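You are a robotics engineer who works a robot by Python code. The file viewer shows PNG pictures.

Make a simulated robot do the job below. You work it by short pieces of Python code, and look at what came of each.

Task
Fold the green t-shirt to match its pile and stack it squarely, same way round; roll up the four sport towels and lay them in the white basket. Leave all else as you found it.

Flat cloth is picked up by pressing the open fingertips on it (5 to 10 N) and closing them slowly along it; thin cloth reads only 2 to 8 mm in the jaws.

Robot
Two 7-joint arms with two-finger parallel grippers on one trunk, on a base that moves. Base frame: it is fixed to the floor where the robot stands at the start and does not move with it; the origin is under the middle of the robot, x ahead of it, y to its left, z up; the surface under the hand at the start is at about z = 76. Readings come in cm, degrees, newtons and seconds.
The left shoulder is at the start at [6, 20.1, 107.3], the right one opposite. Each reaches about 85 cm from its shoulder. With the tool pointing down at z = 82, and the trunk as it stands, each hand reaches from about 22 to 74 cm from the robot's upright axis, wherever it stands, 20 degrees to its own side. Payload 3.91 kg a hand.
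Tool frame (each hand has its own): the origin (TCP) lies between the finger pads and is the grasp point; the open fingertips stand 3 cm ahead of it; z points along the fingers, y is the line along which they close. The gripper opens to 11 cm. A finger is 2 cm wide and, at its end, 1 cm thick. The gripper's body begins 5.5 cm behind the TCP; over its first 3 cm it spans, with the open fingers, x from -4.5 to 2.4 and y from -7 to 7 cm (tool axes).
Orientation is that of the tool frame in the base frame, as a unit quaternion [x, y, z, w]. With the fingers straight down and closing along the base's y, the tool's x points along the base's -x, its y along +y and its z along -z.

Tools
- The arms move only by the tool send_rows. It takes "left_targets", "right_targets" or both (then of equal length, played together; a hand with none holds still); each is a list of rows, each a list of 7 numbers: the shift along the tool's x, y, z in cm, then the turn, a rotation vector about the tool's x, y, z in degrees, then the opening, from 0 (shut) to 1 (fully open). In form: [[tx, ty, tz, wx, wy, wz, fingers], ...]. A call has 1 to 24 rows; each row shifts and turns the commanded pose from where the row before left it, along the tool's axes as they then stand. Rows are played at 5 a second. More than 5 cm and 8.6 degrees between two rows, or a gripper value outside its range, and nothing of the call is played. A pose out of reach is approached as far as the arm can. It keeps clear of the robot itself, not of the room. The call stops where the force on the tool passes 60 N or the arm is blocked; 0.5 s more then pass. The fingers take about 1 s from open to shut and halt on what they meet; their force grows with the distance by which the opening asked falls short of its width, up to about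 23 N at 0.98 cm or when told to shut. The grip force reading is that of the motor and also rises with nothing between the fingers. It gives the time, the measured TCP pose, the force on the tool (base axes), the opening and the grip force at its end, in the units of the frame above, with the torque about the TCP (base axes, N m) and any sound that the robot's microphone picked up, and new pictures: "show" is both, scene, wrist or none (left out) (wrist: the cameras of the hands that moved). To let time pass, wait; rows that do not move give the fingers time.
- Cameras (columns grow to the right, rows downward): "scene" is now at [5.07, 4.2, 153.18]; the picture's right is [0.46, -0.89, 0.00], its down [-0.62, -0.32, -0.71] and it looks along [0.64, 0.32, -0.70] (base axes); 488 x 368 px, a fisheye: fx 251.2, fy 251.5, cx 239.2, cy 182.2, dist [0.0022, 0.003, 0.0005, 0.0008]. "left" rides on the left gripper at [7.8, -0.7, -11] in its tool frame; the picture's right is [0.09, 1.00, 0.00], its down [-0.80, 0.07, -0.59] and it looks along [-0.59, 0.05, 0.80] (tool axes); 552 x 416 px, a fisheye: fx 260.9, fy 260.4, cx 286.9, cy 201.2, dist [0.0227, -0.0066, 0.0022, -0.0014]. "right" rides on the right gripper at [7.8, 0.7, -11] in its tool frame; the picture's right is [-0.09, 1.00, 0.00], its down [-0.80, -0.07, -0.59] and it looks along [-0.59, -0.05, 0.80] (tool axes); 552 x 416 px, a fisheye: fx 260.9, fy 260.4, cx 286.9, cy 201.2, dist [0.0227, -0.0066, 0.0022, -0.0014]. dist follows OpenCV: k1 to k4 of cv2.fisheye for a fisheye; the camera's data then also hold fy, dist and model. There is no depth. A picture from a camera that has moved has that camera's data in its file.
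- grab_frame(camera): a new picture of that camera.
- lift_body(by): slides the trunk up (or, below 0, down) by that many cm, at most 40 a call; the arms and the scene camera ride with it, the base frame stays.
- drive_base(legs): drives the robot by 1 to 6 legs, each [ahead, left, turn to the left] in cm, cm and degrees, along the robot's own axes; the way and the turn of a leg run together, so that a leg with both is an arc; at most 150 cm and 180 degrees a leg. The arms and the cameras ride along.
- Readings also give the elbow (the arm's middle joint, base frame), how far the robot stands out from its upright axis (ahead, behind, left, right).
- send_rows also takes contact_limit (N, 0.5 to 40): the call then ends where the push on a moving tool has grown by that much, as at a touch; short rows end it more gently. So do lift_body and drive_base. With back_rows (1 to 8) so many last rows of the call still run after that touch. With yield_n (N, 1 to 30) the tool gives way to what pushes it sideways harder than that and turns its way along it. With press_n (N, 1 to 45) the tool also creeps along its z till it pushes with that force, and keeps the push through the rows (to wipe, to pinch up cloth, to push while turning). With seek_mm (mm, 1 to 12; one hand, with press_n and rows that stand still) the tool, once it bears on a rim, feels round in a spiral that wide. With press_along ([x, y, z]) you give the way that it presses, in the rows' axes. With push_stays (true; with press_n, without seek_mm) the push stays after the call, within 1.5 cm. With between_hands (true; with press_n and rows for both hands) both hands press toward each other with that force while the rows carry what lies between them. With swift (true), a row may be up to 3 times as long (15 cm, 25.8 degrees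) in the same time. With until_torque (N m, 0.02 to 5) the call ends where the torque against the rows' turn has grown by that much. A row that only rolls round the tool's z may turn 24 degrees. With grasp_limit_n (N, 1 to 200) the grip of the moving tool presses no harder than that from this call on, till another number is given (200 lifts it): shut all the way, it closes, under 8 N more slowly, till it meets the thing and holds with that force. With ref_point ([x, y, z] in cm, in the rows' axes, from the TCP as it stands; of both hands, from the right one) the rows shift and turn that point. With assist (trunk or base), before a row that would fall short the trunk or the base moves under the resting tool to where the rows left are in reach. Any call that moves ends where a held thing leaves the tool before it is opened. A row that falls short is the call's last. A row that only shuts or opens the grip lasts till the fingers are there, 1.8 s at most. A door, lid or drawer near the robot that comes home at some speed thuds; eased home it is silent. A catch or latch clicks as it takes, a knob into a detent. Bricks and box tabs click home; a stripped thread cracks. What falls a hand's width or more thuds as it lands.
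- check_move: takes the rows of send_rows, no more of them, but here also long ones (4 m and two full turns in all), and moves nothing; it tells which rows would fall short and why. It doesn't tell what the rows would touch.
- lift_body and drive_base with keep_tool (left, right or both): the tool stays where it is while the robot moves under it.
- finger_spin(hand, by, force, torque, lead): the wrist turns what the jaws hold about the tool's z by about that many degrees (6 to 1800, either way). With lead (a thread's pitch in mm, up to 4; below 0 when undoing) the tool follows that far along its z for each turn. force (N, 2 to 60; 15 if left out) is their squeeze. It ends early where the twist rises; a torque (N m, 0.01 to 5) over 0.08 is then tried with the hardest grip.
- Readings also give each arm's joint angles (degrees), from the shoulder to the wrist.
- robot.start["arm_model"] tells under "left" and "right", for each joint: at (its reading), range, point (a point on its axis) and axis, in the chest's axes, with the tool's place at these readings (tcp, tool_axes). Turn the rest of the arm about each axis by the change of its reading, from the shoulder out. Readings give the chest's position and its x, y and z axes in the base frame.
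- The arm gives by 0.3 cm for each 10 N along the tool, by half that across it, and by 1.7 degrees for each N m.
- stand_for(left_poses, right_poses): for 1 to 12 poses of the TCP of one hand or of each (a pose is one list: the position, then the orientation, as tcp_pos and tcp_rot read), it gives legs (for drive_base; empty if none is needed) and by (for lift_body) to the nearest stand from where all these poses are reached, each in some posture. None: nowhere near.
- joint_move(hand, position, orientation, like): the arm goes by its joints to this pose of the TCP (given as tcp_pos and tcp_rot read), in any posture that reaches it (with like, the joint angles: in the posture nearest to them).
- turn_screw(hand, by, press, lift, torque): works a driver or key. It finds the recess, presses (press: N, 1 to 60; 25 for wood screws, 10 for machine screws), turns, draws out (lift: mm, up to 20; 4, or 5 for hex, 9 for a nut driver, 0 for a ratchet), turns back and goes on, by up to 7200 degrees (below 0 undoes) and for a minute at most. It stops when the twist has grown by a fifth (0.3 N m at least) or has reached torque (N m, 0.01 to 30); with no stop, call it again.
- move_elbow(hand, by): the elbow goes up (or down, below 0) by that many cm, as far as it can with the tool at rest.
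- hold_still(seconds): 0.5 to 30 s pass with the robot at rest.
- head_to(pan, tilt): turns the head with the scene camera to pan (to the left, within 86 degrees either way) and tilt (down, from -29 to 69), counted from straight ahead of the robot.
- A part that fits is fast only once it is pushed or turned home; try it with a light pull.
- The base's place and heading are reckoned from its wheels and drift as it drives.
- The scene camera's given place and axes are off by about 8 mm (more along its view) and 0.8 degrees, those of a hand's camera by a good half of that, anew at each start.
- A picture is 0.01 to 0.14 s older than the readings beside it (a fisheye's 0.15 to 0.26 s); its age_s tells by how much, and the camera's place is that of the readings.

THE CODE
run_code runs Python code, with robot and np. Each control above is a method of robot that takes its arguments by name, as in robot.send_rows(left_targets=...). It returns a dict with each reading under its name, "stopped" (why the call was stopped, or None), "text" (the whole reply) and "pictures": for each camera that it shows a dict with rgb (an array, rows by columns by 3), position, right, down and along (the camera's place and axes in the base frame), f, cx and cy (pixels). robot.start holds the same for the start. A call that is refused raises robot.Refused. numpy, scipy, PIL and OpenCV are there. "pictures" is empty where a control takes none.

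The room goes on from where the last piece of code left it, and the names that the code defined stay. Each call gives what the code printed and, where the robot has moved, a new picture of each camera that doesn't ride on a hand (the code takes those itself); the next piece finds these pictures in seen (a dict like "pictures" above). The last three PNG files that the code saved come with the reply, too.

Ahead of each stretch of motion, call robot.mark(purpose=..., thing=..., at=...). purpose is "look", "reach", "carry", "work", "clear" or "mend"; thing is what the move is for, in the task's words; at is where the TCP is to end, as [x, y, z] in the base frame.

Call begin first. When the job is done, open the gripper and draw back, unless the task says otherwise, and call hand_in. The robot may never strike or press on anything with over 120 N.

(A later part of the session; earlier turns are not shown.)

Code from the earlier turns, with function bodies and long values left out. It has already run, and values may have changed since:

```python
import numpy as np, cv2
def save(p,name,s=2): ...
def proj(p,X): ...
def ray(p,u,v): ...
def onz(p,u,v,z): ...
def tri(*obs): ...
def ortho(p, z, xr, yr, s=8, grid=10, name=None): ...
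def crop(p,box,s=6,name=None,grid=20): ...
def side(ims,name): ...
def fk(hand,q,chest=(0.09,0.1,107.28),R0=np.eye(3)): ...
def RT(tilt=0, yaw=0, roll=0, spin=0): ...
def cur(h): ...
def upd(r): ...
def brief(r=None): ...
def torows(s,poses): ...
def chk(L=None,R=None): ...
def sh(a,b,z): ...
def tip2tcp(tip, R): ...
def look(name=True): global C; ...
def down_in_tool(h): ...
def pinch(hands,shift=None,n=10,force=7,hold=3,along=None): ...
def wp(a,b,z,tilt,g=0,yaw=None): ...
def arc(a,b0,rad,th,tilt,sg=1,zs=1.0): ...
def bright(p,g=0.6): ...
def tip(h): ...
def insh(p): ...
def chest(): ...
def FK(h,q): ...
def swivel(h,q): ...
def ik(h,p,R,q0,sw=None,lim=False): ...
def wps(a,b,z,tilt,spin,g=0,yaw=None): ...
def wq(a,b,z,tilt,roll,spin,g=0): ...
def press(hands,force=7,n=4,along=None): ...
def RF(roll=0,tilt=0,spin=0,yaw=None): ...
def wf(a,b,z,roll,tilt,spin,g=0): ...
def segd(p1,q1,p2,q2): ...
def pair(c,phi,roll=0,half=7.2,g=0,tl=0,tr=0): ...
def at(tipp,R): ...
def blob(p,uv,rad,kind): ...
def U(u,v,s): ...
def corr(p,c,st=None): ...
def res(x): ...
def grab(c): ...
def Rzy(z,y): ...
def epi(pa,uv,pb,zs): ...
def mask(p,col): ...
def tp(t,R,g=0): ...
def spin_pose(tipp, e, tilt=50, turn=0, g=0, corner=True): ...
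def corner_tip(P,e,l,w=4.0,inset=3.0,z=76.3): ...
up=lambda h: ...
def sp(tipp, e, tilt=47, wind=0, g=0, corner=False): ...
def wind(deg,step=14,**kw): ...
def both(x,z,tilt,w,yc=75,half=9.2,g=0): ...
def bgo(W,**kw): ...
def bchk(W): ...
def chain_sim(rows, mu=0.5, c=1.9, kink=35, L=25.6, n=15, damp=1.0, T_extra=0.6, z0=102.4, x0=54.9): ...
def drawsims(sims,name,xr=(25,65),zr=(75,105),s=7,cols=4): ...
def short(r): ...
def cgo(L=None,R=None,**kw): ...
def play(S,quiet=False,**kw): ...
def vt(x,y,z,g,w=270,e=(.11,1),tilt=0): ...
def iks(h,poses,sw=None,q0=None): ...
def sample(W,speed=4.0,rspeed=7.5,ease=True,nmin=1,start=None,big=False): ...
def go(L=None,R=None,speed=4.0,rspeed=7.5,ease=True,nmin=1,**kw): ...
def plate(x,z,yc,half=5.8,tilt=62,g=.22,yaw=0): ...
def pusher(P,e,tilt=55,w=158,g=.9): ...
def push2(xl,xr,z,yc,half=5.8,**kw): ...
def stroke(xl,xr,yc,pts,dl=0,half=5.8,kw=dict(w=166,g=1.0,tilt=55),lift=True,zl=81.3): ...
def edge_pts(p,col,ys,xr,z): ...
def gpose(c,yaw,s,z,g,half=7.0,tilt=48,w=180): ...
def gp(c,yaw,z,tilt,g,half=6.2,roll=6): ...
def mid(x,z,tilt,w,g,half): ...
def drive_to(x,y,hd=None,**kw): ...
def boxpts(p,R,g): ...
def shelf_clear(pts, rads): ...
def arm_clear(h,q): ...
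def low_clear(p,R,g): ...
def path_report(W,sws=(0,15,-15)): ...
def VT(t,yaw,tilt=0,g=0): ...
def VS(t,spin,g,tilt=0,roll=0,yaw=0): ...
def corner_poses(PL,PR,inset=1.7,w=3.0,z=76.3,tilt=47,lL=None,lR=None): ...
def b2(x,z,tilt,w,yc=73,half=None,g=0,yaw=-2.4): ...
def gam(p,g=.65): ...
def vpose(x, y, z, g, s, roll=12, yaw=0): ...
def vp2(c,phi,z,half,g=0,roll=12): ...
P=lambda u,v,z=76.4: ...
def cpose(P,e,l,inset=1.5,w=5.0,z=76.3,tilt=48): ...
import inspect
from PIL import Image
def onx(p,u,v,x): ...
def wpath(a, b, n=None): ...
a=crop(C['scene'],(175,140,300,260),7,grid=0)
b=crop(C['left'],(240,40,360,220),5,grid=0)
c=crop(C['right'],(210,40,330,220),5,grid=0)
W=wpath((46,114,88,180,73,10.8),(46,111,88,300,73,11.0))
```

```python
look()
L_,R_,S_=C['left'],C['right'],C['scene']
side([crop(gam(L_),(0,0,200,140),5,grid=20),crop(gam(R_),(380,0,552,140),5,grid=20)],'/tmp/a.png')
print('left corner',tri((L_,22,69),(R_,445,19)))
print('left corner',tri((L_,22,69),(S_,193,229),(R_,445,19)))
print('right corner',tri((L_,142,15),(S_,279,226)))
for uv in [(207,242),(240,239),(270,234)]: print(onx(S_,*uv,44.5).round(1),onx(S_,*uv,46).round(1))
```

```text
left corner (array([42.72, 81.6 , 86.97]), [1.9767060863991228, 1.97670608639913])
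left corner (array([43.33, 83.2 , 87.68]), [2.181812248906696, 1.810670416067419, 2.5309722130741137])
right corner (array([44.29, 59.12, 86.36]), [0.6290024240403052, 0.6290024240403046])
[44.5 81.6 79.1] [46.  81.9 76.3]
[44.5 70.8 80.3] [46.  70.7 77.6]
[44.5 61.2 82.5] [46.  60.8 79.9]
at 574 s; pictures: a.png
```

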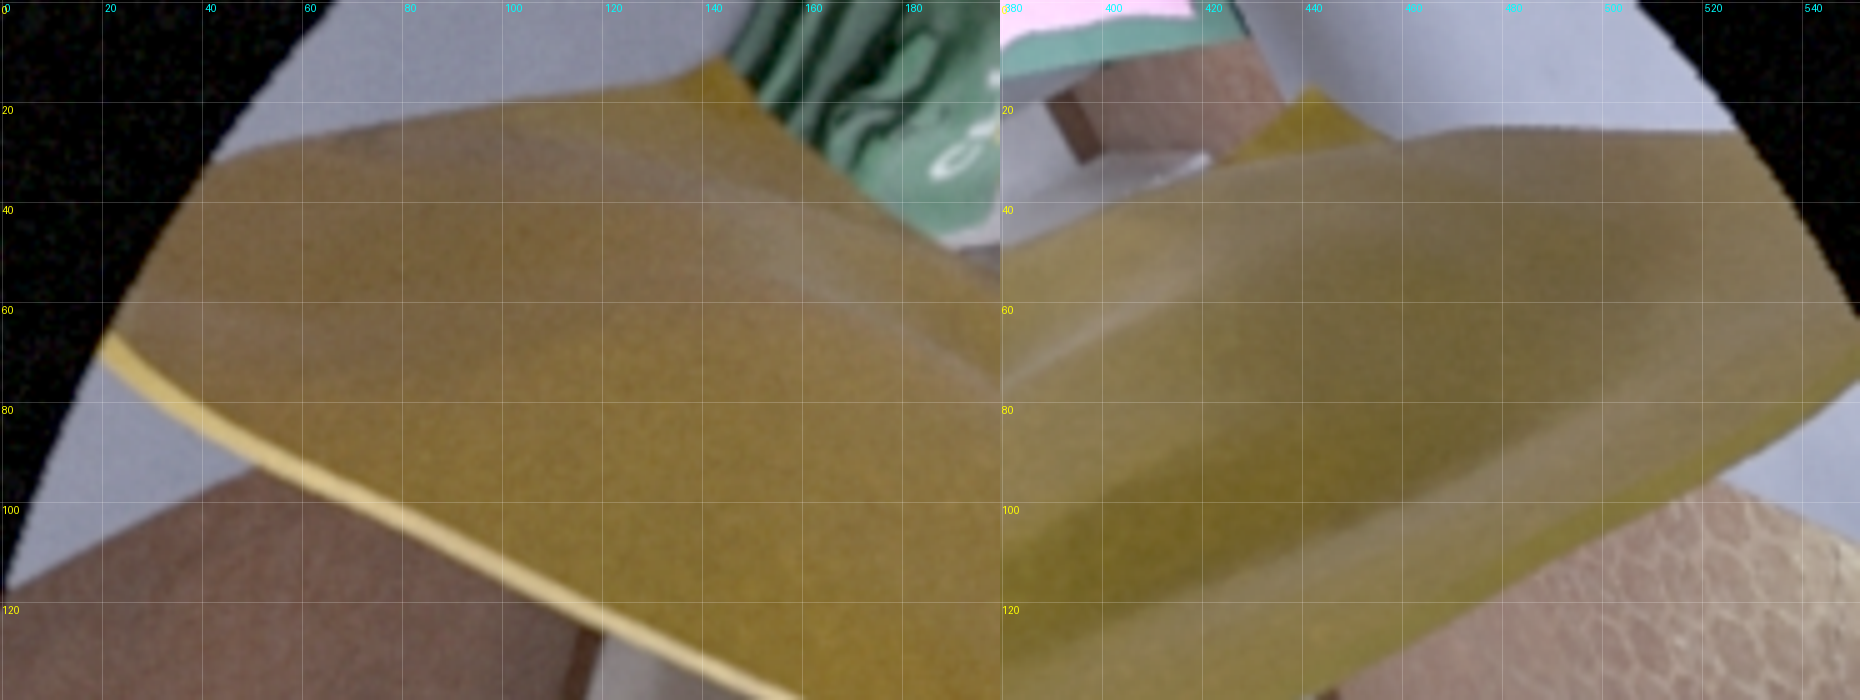

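```python
def ony(p,u,v,y):
    d=ray(p,u,v); return p['position']+d*(y-p['position'][1])/d[1]
for y in (59,60.5,62):
    X=ony(L_,143,11,y); print('R corner',X.round(1),proj(S_,X).round(0))
for y in (83,84.5,86):
    X=ony(R_,442,17,y); print('L corner',X.round(1),proj(S_,X).round(0))
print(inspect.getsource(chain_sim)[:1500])
```

```text
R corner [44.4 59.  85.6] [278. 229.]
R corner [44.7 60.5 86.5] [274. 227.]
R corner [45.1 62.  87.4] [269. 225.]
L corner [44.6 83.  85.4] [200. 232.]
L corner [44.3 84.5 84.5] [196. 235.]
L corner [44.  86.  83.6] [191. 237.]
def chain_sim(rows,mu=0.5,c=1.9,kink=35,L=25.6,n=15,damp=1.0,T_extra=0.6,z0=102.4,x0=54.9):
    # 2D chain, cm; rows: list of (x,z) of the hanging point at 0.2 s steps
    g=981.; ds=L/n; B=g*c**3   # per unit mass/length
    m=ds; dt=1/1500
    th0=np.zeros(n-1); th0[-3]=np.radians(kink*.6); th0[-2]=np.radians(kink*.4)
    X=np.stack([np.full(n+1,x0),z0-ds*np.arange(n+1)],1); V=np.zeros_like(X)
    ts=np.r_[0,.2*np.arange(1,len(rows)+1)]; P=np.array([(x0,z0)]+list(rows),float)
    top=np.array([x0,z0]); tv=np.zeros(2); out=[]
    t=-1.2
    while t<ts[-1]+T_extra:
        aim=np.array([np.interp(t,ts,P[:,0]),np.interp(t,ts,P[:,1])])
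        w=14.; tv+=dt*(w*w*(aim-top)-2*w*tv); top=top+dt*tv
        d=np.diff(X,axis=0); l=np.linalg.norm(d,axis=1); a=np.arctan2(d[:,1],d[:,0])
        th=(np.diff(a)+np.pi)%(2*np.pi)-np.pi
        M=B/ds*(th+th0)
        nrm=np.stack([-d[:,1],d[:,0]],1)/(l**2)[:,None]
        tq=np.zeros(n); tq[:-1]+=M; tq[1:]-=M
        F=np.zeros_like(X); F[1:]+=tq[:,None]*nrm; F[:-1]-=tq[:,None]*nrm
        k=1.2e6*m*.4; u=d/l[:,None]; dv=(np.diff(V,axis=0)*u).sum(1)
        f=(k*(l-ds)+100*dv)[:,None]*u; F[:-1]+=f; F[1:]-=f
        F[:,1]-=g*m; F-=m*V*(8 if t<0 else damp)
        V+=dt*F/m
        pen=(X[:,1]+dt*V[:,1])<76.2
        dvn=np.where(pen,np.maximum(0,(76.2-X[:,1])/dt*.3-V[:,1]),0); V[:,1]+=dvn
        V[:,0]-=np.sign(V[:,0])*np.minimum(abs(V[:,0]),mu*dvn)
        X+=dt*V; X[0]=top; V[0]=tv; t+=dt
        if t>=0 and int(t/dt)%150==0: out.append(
at 574 s; pictures: none, as the robot has not moved
```

```python
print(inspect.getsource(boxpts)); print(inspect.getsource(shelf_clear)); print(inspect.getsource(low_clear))
A=[b2(49.5,106.5,86,302),b2(56.5,104.2,84,305)]
rows=[(48.8,101.3,84,307),(43.6,95.8,82,312),(40.0,90.4,78,320),(36.8,85.8,72,328),(34.0,82.0,65,335),(32.2,79.5,59,340),(31.5,78.5,57,343)]
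B=[b2(*r_) for r_ in rows]
for w in A+B:
    print([round(float(boxpts(*w[i][:2])[:,2].min()),1) for i in (0,1)],[round(float(shelf_clear(*w[i][:2])),1) for i in (0,1)])
bchk(A+B)
```

```text
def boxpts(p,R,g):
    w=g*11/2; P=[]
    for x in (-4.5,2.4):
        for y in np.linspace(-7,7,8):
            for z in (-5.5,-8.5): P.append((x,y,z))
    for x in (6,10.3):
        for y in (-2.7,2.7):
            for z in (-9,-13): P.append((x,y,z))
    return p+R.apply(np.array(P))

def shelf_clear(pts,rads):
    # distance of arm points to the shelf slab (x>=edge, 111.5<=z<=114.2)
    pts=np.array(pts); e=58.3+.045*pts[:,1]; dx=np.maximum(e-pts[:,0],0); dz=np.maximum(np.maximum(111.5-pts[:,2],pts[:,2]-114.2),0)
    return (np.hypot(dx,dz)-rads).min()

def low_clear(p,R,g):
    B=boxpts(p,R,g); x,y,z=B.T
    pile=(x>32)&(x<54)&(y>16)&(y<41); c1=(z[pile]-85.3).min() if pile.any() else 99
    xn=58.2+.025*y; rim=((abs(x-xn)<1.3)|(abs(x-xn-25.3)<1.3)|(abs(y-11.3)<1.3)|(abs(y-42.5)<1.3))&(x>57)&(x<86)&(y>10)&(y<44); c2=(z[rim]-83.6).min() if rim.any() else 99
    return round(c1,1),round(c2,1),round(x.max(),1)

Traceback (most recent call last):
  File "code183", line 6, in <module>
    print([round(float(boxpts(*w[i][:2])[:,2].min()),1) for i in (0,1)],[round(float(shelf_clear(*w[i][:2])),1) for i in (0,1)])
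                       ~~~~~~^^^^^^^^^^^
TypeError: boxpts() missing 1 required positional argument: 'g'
at 574 s; pictures: none, as the robot has not moved
```

```python
def clr(W):
    for w in W:
        print([round(float(boxpts(*w[i])[:,2].min()),1) for i in (0,1)],[round(float(shelf_clear(boxpts(*w[i]),0)),1) for i in (0,1)])
clr(A+B)
bchk(A+B)
```

```text
[99.8, 99.8] [6.8, 6.7]
[97.6, 97.6] [1.5, 1.5]
[94.5, 94.5] [8.5, 8.4]
[88.9, 88.9] [15.7, 15.6]
[83.7, 83.7] [21.8, 21.8]
[80.1, 80.1] [26.1, 26.0]
[77.8, 77.8] [29.5, 29.5]
[76.8, 76.8] [31.8, 31.7]
[76.3, 76.3] [32.7, 32.7]
left hand would fall short: row 2 (row 2: joint 6, 7 at its end (1 is at the shoulder); short by 1.3 cm and 1.0 degrees; another posture of the arm reaches the last pose; with assist the robot looks for a place from which the rows are in reach)
right hand would fall short: row 2 (row 2: joint 7 at its end (1 is at the shoulder); short by 1.3 cm and 1.0 degrees; another posture of the arm reaches the last pose; with assist the robot looks for a place from which the rows are in reach)
at 574 s; pictures: scene
```

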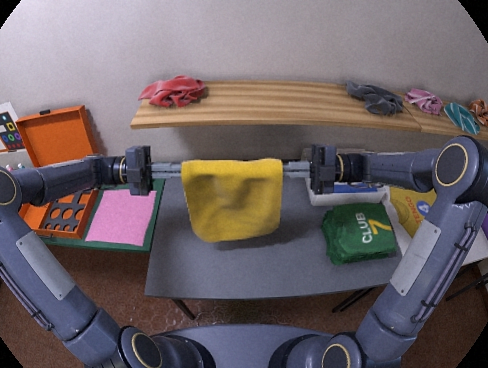

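```python
A=[b2(49.5,106.3,85,300),b2(56.0,104.0,80,299)]
rows=[(48.5,101.2,81,304),(43.3,95.7,80,311),(39.8,90.3,76,319),(36.6,85.7,70,327),(33.9,82.0,62,334),(32.1,79.5,55,339),(31.4,78.4,52,342)]
B=[b2(*r_) for r_ in rows]
clr(A+B)
r=bchk(A+B)
```

```text
[100.0, 100.0] [6.8, 6.8]
[98.5, 98.5] [0.7, 0.6]
[95.4, 95.4] [8.6, 8.4]
[89.4, 89.4] [15.8, 15.7]
[84.2, 84.2] [21.8, 21.7]
[80.5, 80.5] [26.2, 26.2]
[78.6, 78.6] [29.5, 29.4]
[77.8, 77.8] [31.7, 31.6]
[77.5, 77.5] [32.6, 32.6]
every row is in reach
at 574 s; pictures: scene
```

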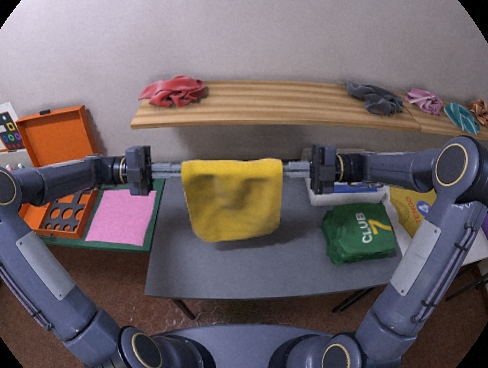

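```python
A=[b2(49.5,106.0,86,300),b2(55.0,103.7,83,300)]
rows=[(47.6,101.0,82,304),(42.5,95.6,80,311),(39.1,90.2,76,319),(36.0,85.6,70,327),(33.4,81.9,62,334),(31.7,79.4,56,340),(31.0,78.3,53,343)]
B=[b2(*r_) for r_ in rows]
clr(A[1:]+B[-1:])
r=bchk(A+B)
assert r['text'].startswith('every row')
robot.mark(purpose='work',thing='yellow sport towel: lay its tail out on the table',at=[31,85.5,80])
r=bgo(A,speed=2.5)
look()
L_,R_,S_=C['left'],C['right'],C['scene']
side([Image.fromarray(gam(C['left'])['rgb']).resize((828,624),Image.LANCZOS),Image.fromarray(gam(C['right'])['rgb']).resize((828,624),Image.LANCZOS)],'/tmp/a.png')
crop(C['scene'],(160,100,320,250),6,'/tmp/b.png',grid=0)
```

```text
[97.7, 97.7] [2.0, 1.9]
[77.1, 77.1] [33.0, 32.9]
every row is in reach
t 576.0 stopped: None
left [ 55.23  86.57 104.29] z [-0.03 -0.99 -0.12] y [ 0.49 -0.12  0.86] F [-4.2, -0.1, 0.0] open 0.38 gf 23.0 elb [30.8, 104.8, 125.8] q [14.0, 49.5, -6.4, 72.9, 62.2, 91.2, 172.0]
right [ 54.01  59.5  104.22] z [ 0.04  0.99 -0.12] y [-0.5  -0.09 -0.86] F [-0.7, 2.7, -1.4] open 0.38 gf 23.4 elb [29.0, 41.6, 126.7] q [5.1, 50.5, -11.1, 76.1, 67.9, 88.2, 170.2]
["left joints allow a turn about the tool's z of: [360.0, 0.0]", "right joints allow a turn about the tool's z of: [0.0, -360.0]"]
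at 578 s; pictures: scene, a.png, b.png
```

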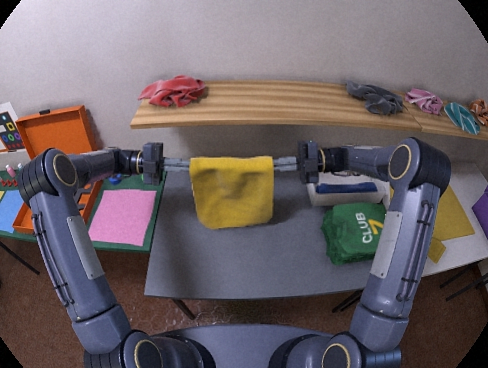

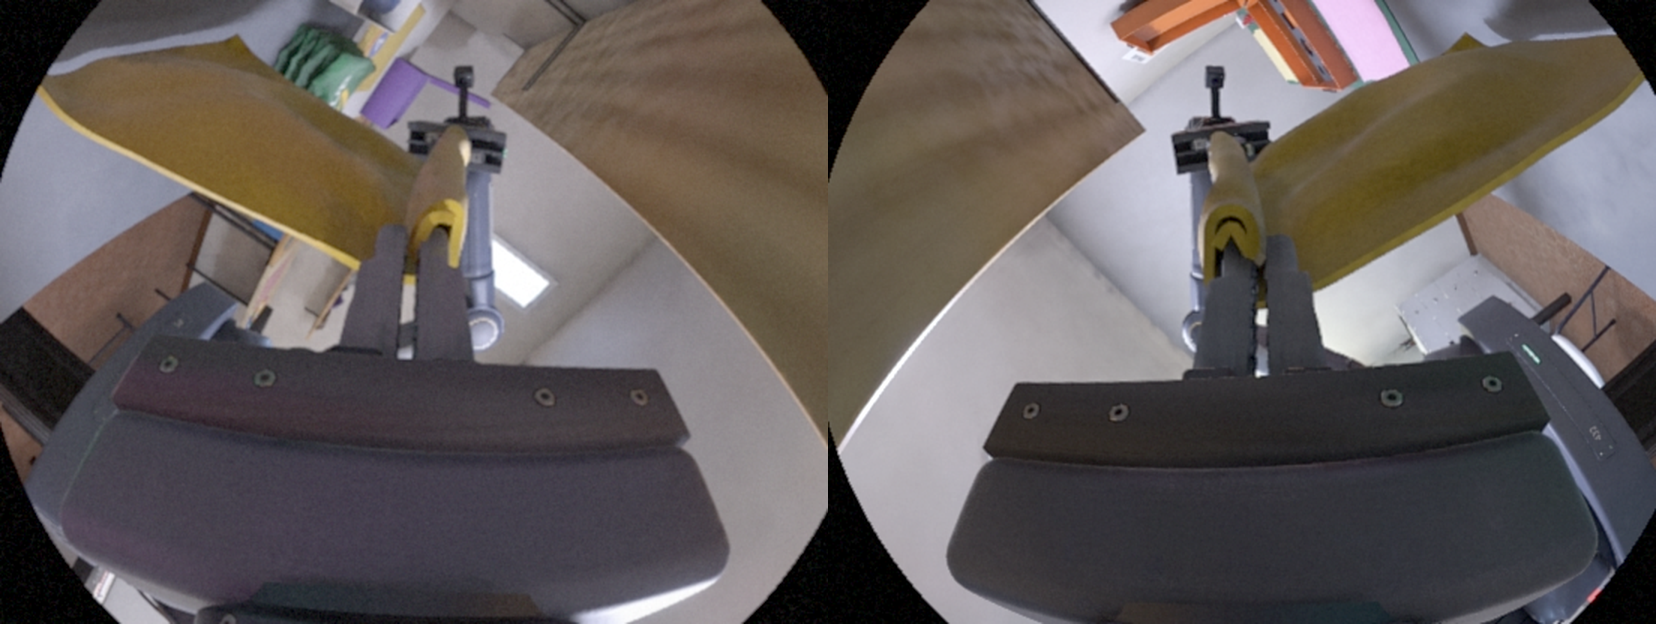

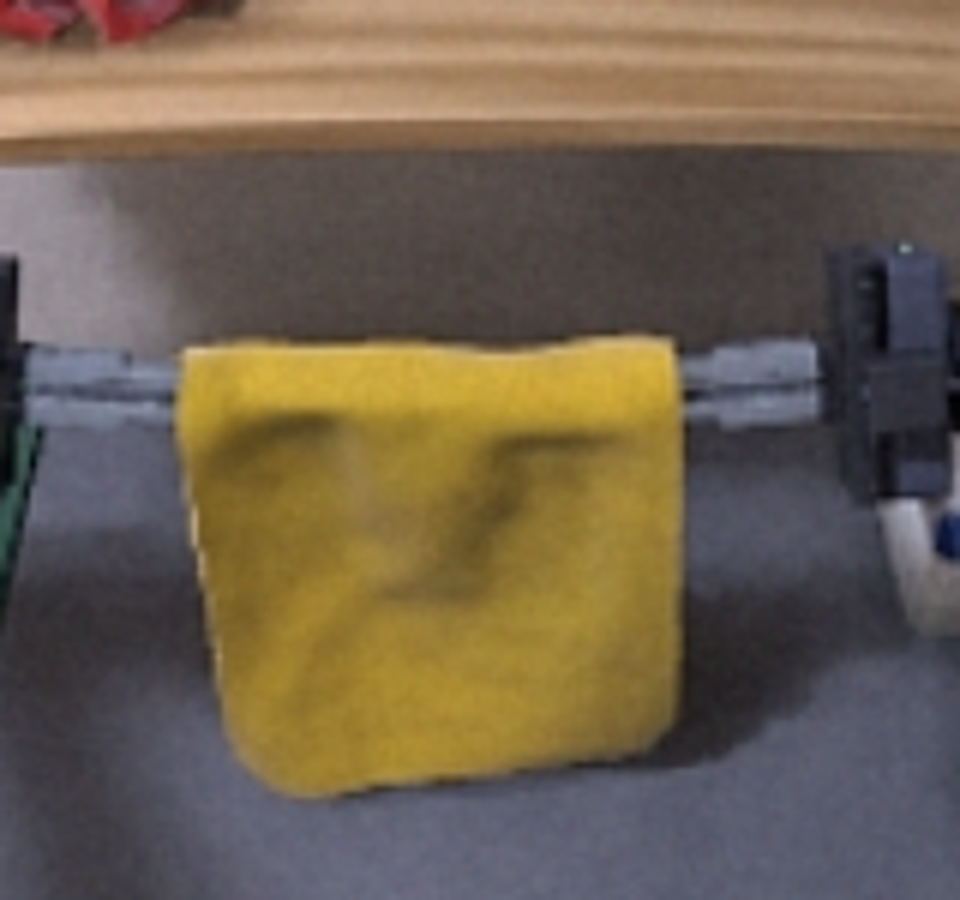

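```python
B[0]=b2(47.6,101.4,82,304)
r=play({'left':[b[0] for b in B],'right':[b[1] for b in B]},swift=True)
look()
side([Image.fromarray(gam(C['left'])['rgb']).resize((828,624),Image.LANCZOS),Image.fromarray(gam(C['right'])['rgb']).resize((828,624),Image.LANCZOS)],'/tmp/a.png')
ortho(C['scene'],76.5,(22,64),(50,96),20,5,'/tmp/b.png')
```

```text
t 581.7 stopped: None
left [31.21 85.88 80.21] z [-0.04 -0.8  -0.6 ] y [ 0.95 -0.22  0.23] F [-2.6, -2.0, 0.3] open 0.38 gf 23.2 elb [32.7, 103.7, 123.8] q [12.5, 54.4, -20.3, 121.4, 67.1, 50.3, 161.6]
right [30.25 60.29 80.12] z [ 0.03  0.8  -0.6 ] y [-0.96 -0.14 -0.23] F [0.5, 4.1, 0.5] open 0.35 gf 23.3 elb [31.6, 43.2, 123.6] q [3.5, 57.9, -23.0, 123.0, 77.5, 52.1, 157.8]
["left joints allow a turn about the tool's z of: [360.0, -10.0]", "right joints allow a turn about the tool's z of: [10.0, -360.0]"]
at 582 s; pictures: scene, a.png, b.png
```

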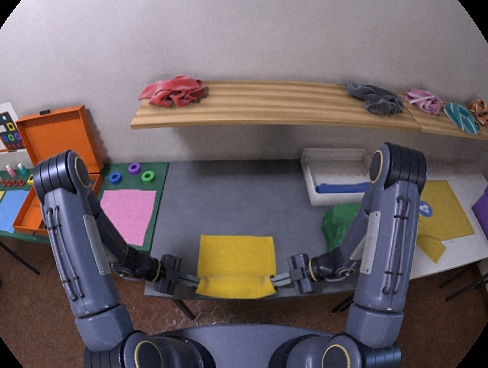

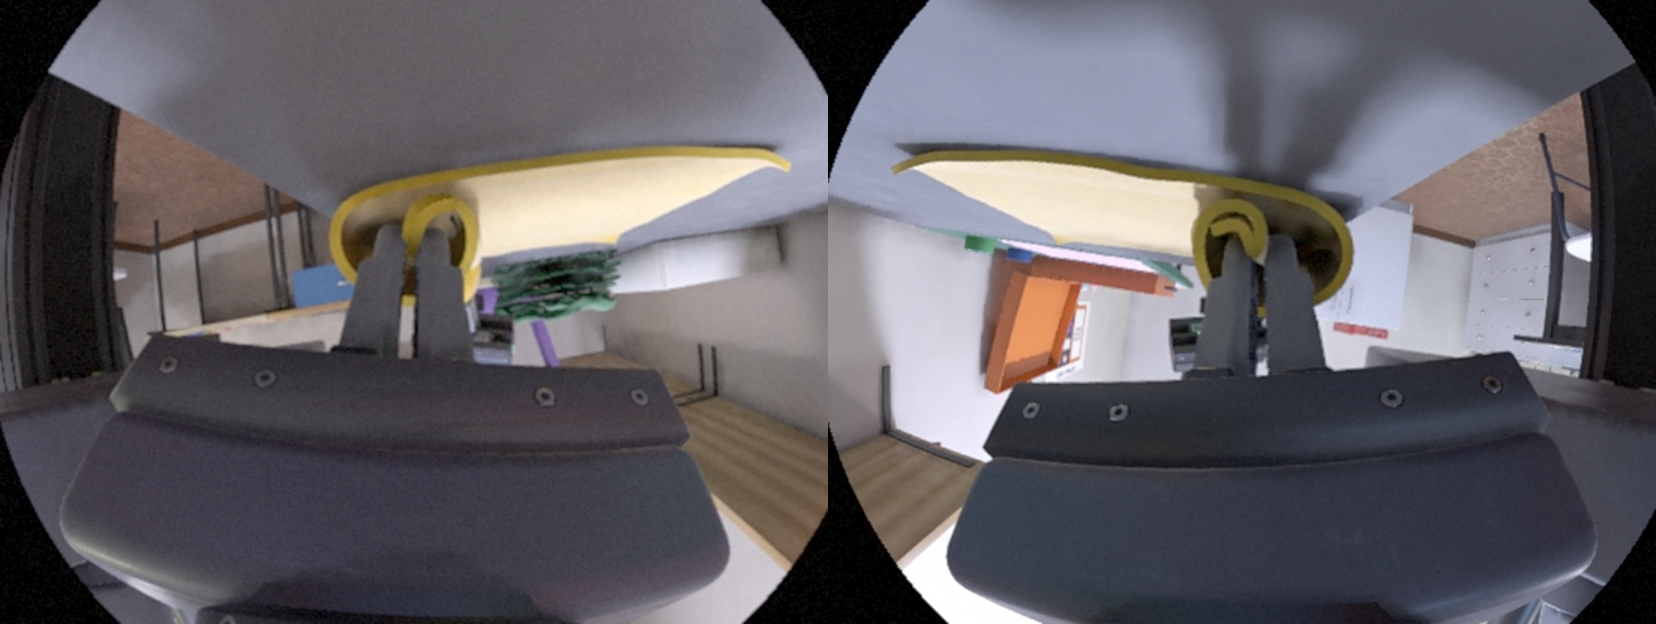

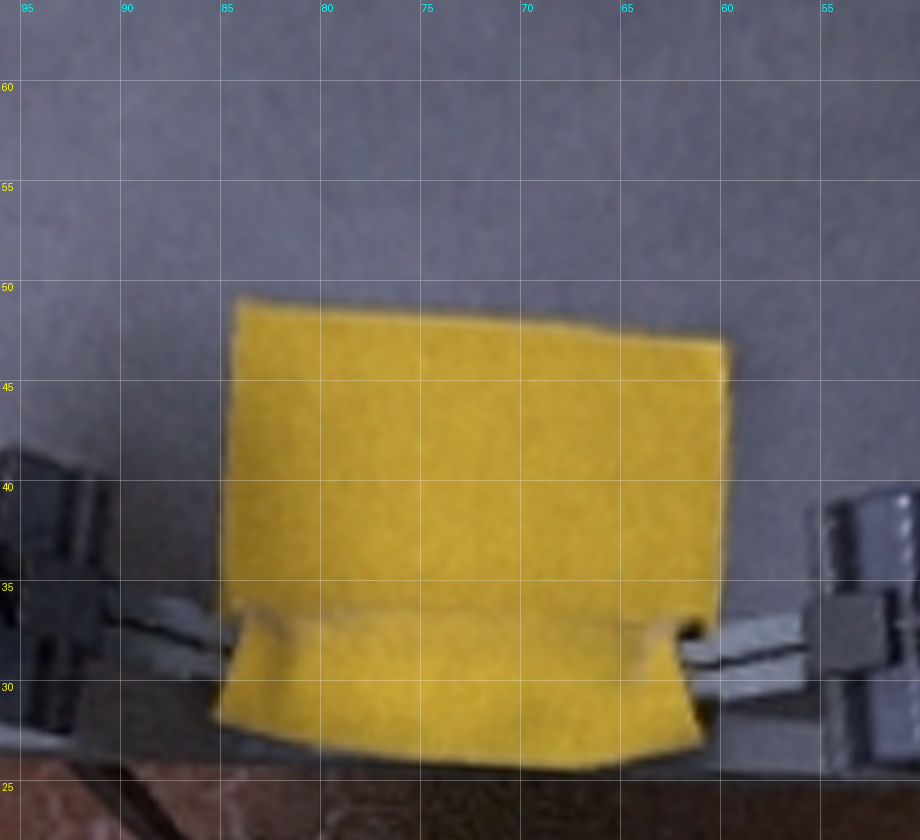

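```python
W=[b2(28.7,78.3,52,352)]
clr(W)
r=bgo(W,speed=1.2,rspeed=5)
look()
side([crop(gam(C['left']),(170,60,400,260),4,grid=0),crop(gam(C['right']),(170,60,400,260),4,grid=0)],'/tmp/a.png')
ortho(C['scene'],78,(22,54),(52,94),24,5,'/tmp/b.png')
```

```text
[77.5, 77.5] [34.4, 34.3]
t 583.6 stopped: None
left [29.17 85.75 80.27] z [-0.03 -0.79 -0.62] y [ 0.99 -0.12  0.11] F [-2.4, -1.5, 0.4] open 0.38 gf 22.9 elb [32.5, 103.8, 124.0] q [12.8, 53.9, -21.0, 125.8, 70.8, 48.4, 164.9]
right [28.11 60.31 80.26] z [ 0.04  0.79 -0.62] y [-0.99 -0.04 -0.11] F [0.7, 3.8, 0.3] open 0.35 gf 22.9 elb [31.5, 43.0, 123.8] q [3.8, 57.3, -23.6, 127.3, 80.4, 50.7, 161.2]
["left joints allow a turn about the tool's z of: [360.0, -10.0]", "right joints allow a turn about the tool's z of: [10.0, -360.0]"]
at 584 s; pictures: scene, a.png, b.png
```

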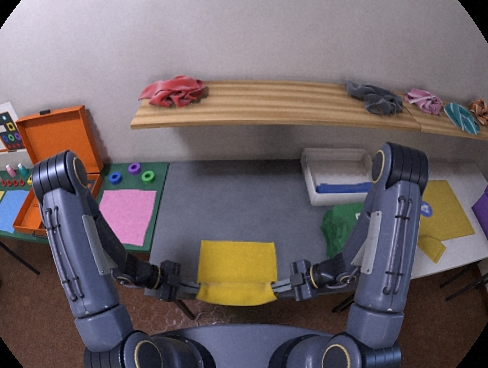

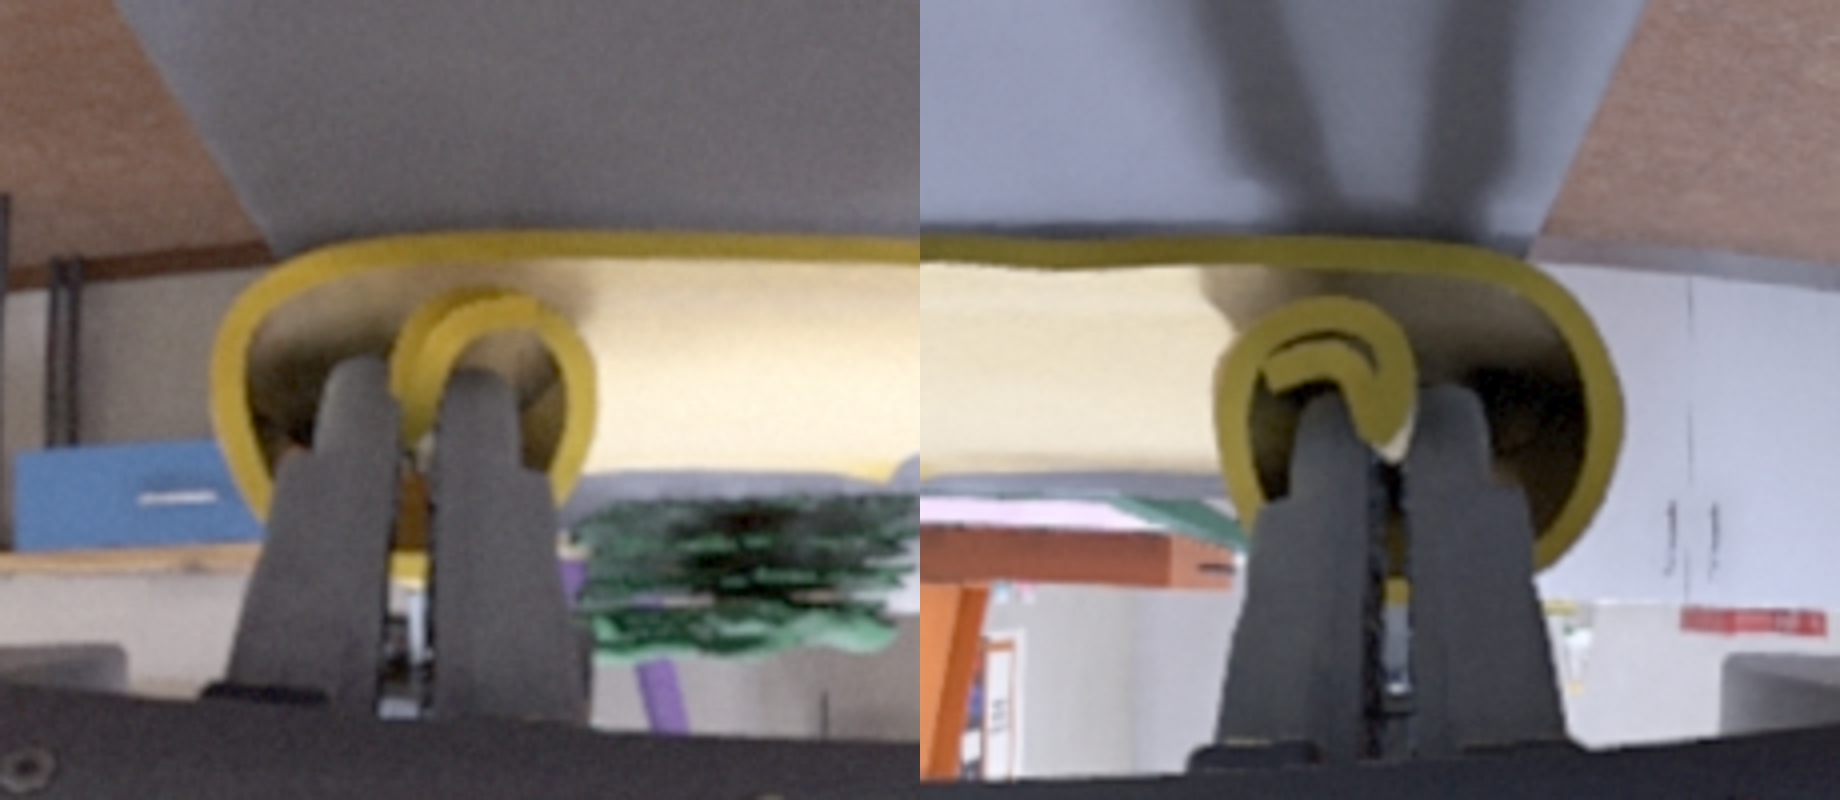

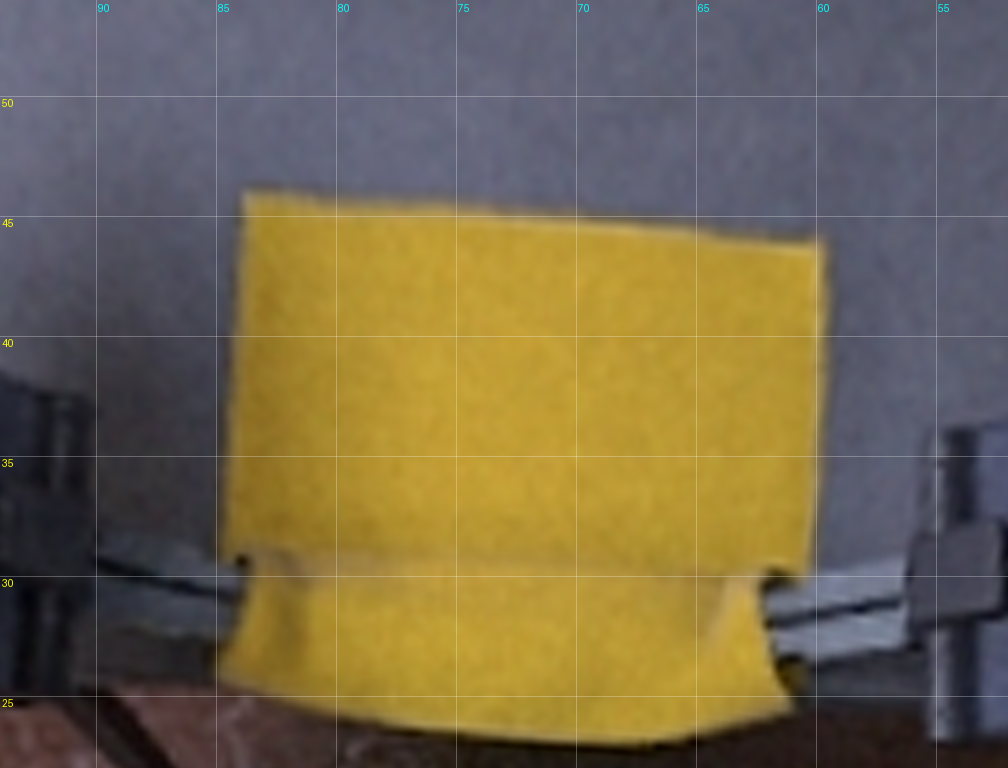

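```python
HALF=10.85
Lp,Rp=b2(28.8,77.95,51,352)
clr([(Lp,Rp)])
robot.mark(purpose='work',thing='yellow sport towel: change the right grip for a second turn',at=[28,55,84])
def shift(P,d,g=None): return (P[0]+np.array(d,float),P[1],P[2] if g is None else g)
S={'left':[Lp]*8,'right':[Rp,shift(Rp,(0,0,0),.13),shift(Rp,(0,0,0),.13),shift(Rp,(-.03,-.8,0),.13),shift(Rp,(-.08,-2,.1),.13),shift(Rp,(-.14,-3.4,.6),.13),shift(Rp,(-.2,-4.6,1.8),.2),shift(Rp,(-.2,-5.2,3.2),.3)]}
r=play(S)
look()
side([crop(gam(C['left']),(170,60,400,260),4,grid=0),crop(gam(C['right']),(170,60,400,260),4,grid=0)],'/tmp/a.png')
ortho(C['scene'],78,(20,52),(50,92),24,5,'/tmp/b.png')
```

```text
[77.4, 77.4] [34.5, 34.4]
t 591.1 stopped: None
left [29.39 85.69 80.03] z [-0.03 -0.78 -0.63] y [ 0.98 -0.13  0.12] F [-3.0, 1.5, 0.8] open 0.38 gf 22.8 elb [32.6, 103.6, 124.0] q [12.3, 54.1, -20.9, 125.5, 71.1, 47.7, 164.6]
right [28.17 55.21 83.26] z [ 0.03  0.78 -0.63] y [-0.99 -0.04 -0.1 ] F [0.1, 0.4, -0.3] open 3.26 gf 0.0 elb [28.7, 41.8, 127.3] q [4.3, 49.6, -31.6, 126.3, 67.3, 55.9, 169.6]
["left joints allow a turn about the tool's z of: [360.0, -10.0]", "right joints allow a turn about the tool's z of: [10.0, -360.0]"]
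at 591 s; pictures: scene, a.png, b.png
```

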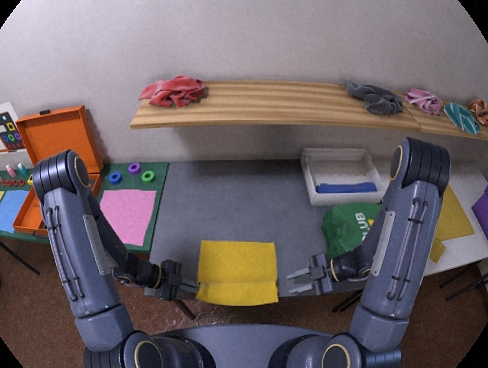

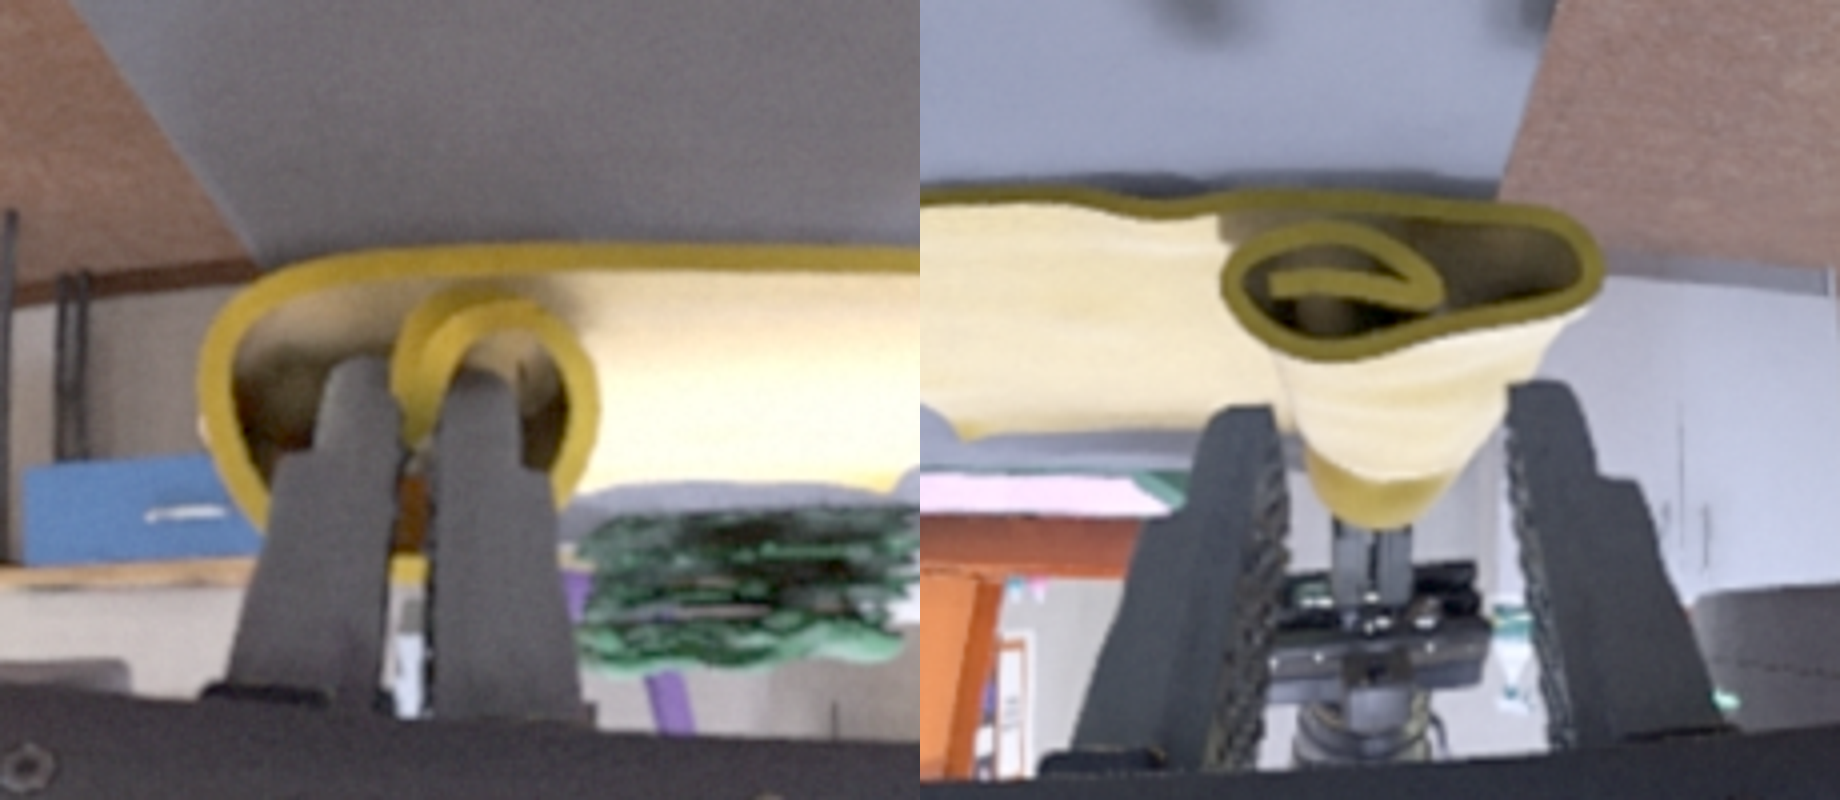

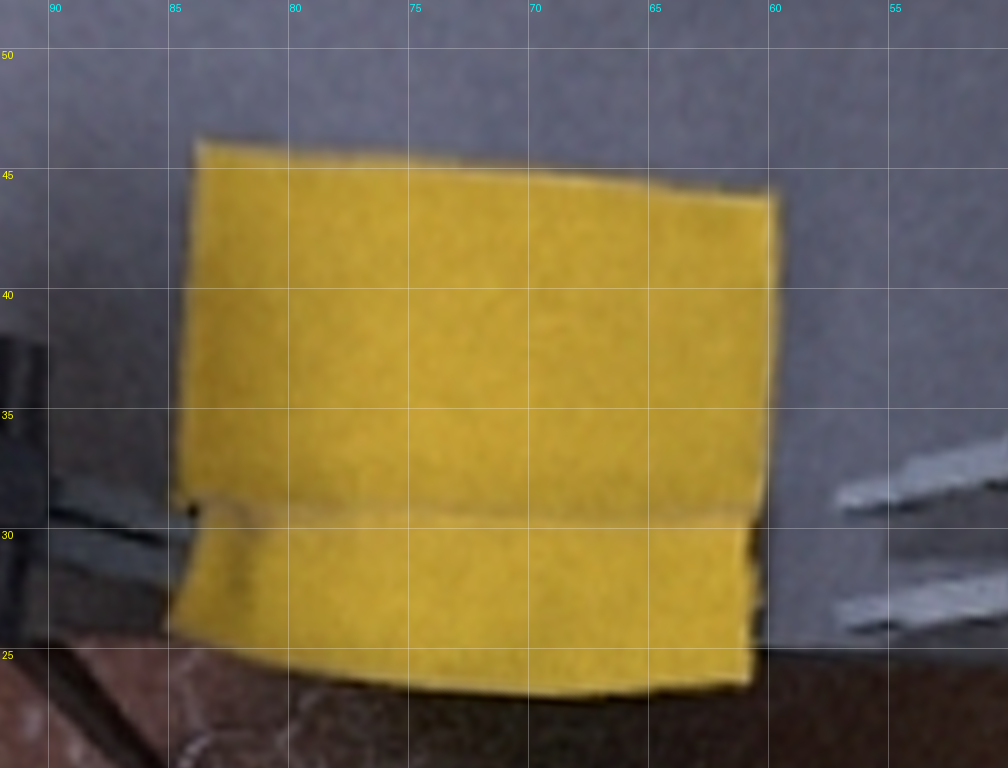

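```python
R_=C['right']
def px(u,v,x0=170,y0=60,s=4,off=0): return x0+(u-off)/s-.5,y0+v/s-.5
pts={'front':(1222,280),'coretop':(1330,360),'coreback':(1445,298),'top_mid':(1500,330),'back':(1603,268),'bottom':(1400,190),'corebottom':(1335,222),'hem':(1270,285),'tail0':(1100,188),'tableedge':(1500,195)}
for y in (60.0,60.6):
    print(y,{k:ony(R_,*px(*v,off=920),y).round(1)[[0,2]].tolist() for k,v in pts.items()})
```

```text
60.0 {'front': [31.6, 77.6], 'coretop': [29.5, 79.1], 'coreback': [27.4, 77.9], 'top_mid': [26.4, 78.4], 'back': [24.5, 77.1], 'bottom': [28.3, 75.7], 'corebottom': [29.5, 76.4], 'hem': [30.7, 77.7], 'tail0': [34.2, 75.6], 'tableedge': [26.4, 75.7]}
60.6 {'front': [31.7, 77.4], 'coretop': [29.6, 79.0], 'coreback': [27.4, 77.7], 'top_mid': [26.3, 78.3], 'back': [24.3, 76.9], 'bottom': [28.3, 75.4], 'corebottom': [29.6, 76.1], 'hem': [30.8, 77.5], 'tail0': [34.4, 75.3], 'tableedge': [26.4, 75.5]}
at 591 s; pictures: none, as the robot has not moved
```

```python
eR=(.04,1); eL=(-.04,-1)
Wr=[sp((28.5,57.2,82.3),eR,51,270,.4),sp((28.8,57.2,82.6),eR,51,180,.5),sp((29.0,57.6,82.8),eR,50,90,.57),sp((29.1,59.8,82.4),eR,50,25,.58),sp((29.15,61.4,80.6),eR,49,0,.58,True)]
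Wd=[sp((29.15,61.4,76.95),eR,49,0,.58,True)]
print([round(float(boxpts(*w)[:,2].min()),1) for w in Wr+Wd])
r=chk(None,Wr+Wd)
robot.mark(purpose='reach',thing='yellow sport towel: right end of the core',at=Wd[0][0].round(1).tolist())
r=cgo(None,Wr,rspeed=21,speed=4)
look()
side([crop(gam(C['left']),(170,60,400,260),4,grid=0),crop(gam(C['right']),(140,60,430,260),4,grid=0)],'/tmp/a.png')
```

```text
[82.2, 84.5, 82.9, 82.1, 81.4, 77.7]
every row is in reach
t 595.2 stopped: None
left [29.37 85.66 80.01] z [-0.03 -0.78 -0.63] y [ 0.98 -0.13  0.12] F [-2.9, 1.8, 0.8] open 0.38 gf 22.1 elb [32.6, 103.6, 123.9] q [12.2, 53.9, -21.0, 125.6, 71.0, 47.7, 164.8]
right [29.06 59.77 83.22] z [ 0.03  0.75 -0.66] y [-1.    0.04 -0.01] F [0.1, 0.3, -0.9] open 6.34 gf 0.1 elb [18.6, 24.4, 118.8] q [52.8, 53.4, 35.2, 129.2, -7.3, 17.0, -110.0]
["right joints allow a turn about the tool's z of: [350.0, -120.0]"]
at 595 s; pictures: scene
```

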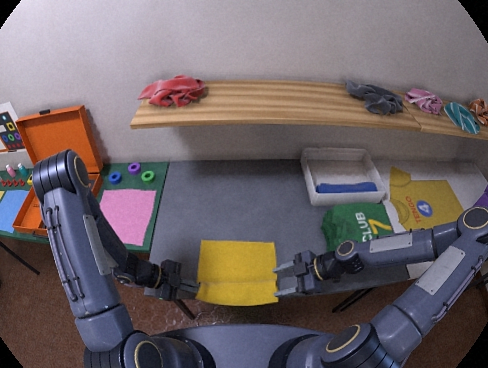

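View /tmp/a.png

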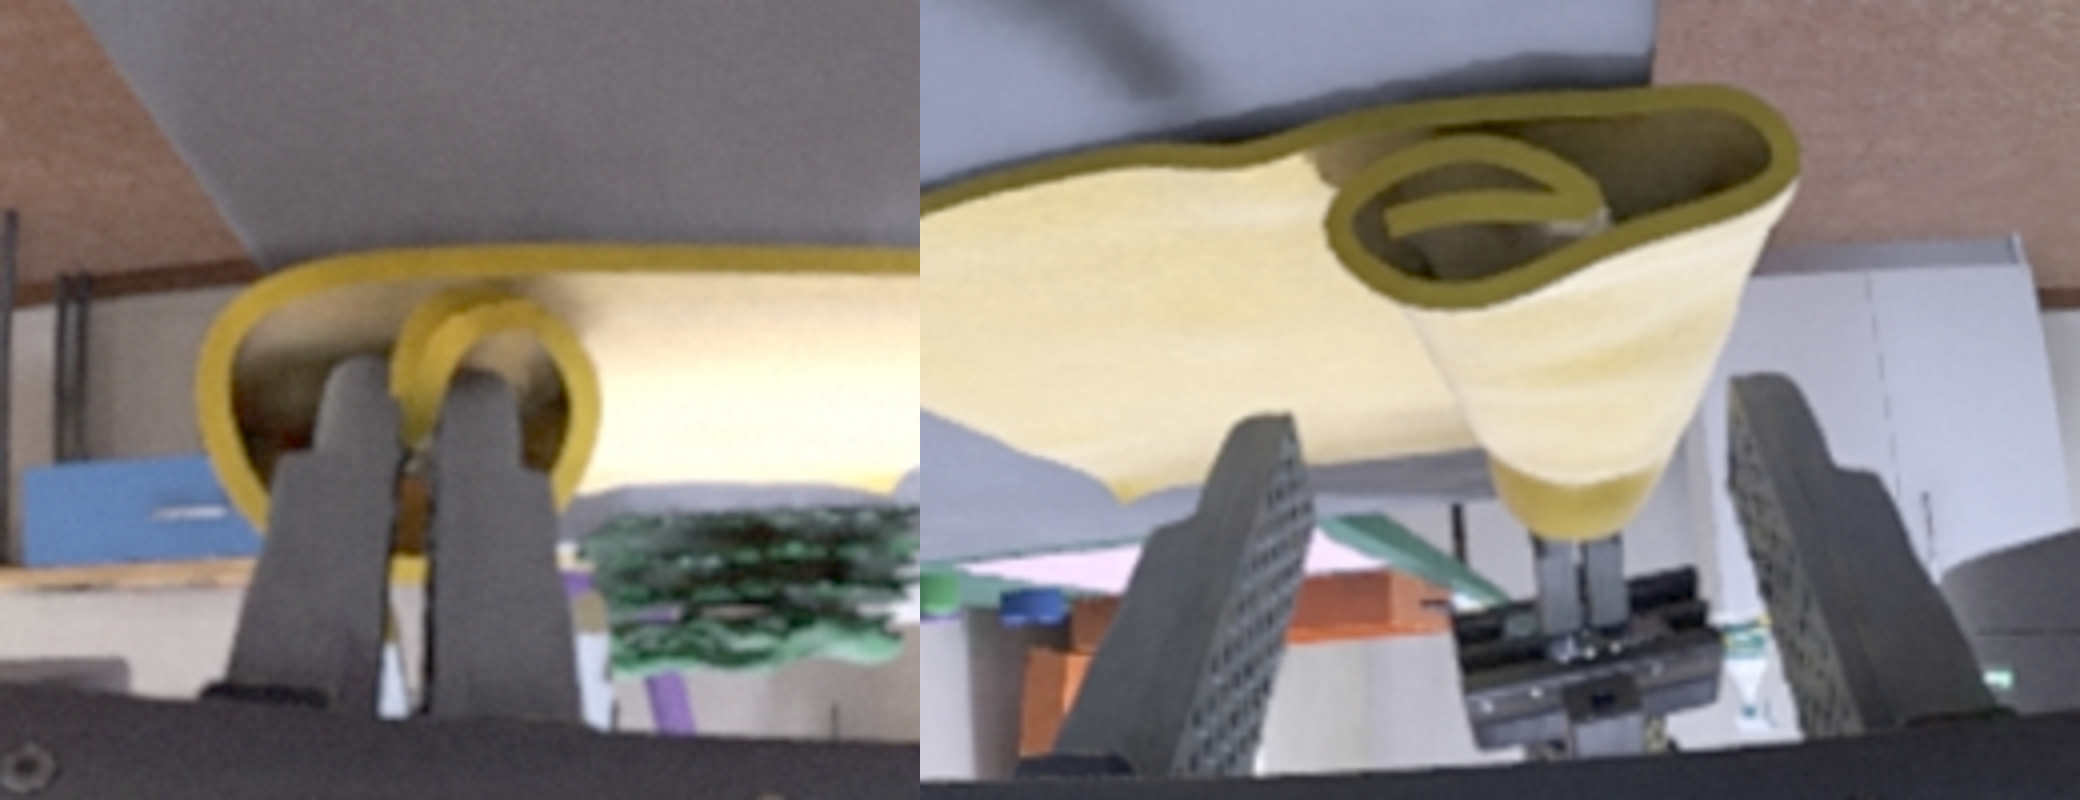

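```python
R2=C['right']
def px2(u,v): return px(u,v,140,60,4,920)
for k,a,b in [('front',(1222,280),(1325,225)),('hem',(1270,285),(1387,222)),('back',(1603,268),(1800,152)),('coretop',(1330,360),(1460,310))]:
    X,e=tri((R_,*px(*a,off=920)),(R2,*px2(*b))); print(k,X.round(1),np.round(e,2))
print(tip('right'))
```

```text
front [31.9 61.2 77.2] [0.04 0.04]
hem [30.9 61.3 77.2] [0.01 0.01]
back [24.3 60.8 76.8] [0. 0.]
coretop [29.7 61.5 78.8] [0.1 0.1]
[29.15 61.43 80.56]
at 595 s; pictures: none, as the robot has not moved
```

```python
Wd=[sp((29.3,62.1,79.4),eR,49,0,.58,True),sp((29.3,62.1,77.0),eR,49,0,.58,True)]
r=cgo(None,Wd,speed=1.2)
look()
side([crop(gam(C['left']),(170,60,400,260),4,grid=0),crop(gam(C['right']),(140,60,430,260),4,grid=0)],'/tmp/a.png')
ortho(C['scene'],78,(20,52),(50,92),24,5,'/tmp/b.png')
```

```text
t 596.5 stopped: None
left [29.36 85.65 80.01] z [-0.03 -0.78 -0.63] y [ 0.98 -0.13  0.12] F [-2.8, 1.7, 0.9] open 0.38 gf 22.6 elb [32.6, 103.6, 123.9] q [12.2, 53.9, -21.0, 125.6, 71.0, 47.7, 164.8]
right [29.18 60.38 79.59] z [ 0.03  0.76 -0.65] y [-1.    0.04  0.01] F [0.3, 0.3, 0.1] open 6.34 gf 0.0 elb [20.4, 24.1, 114.9] q [51.6, 60.5, 31.4, 125.9, -9.7, 14.3, -111.2]
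["right joints allow a turn about the tool's z of: [360.0, -120.0]"]
at 599 s; pictures: scene, b.png
```

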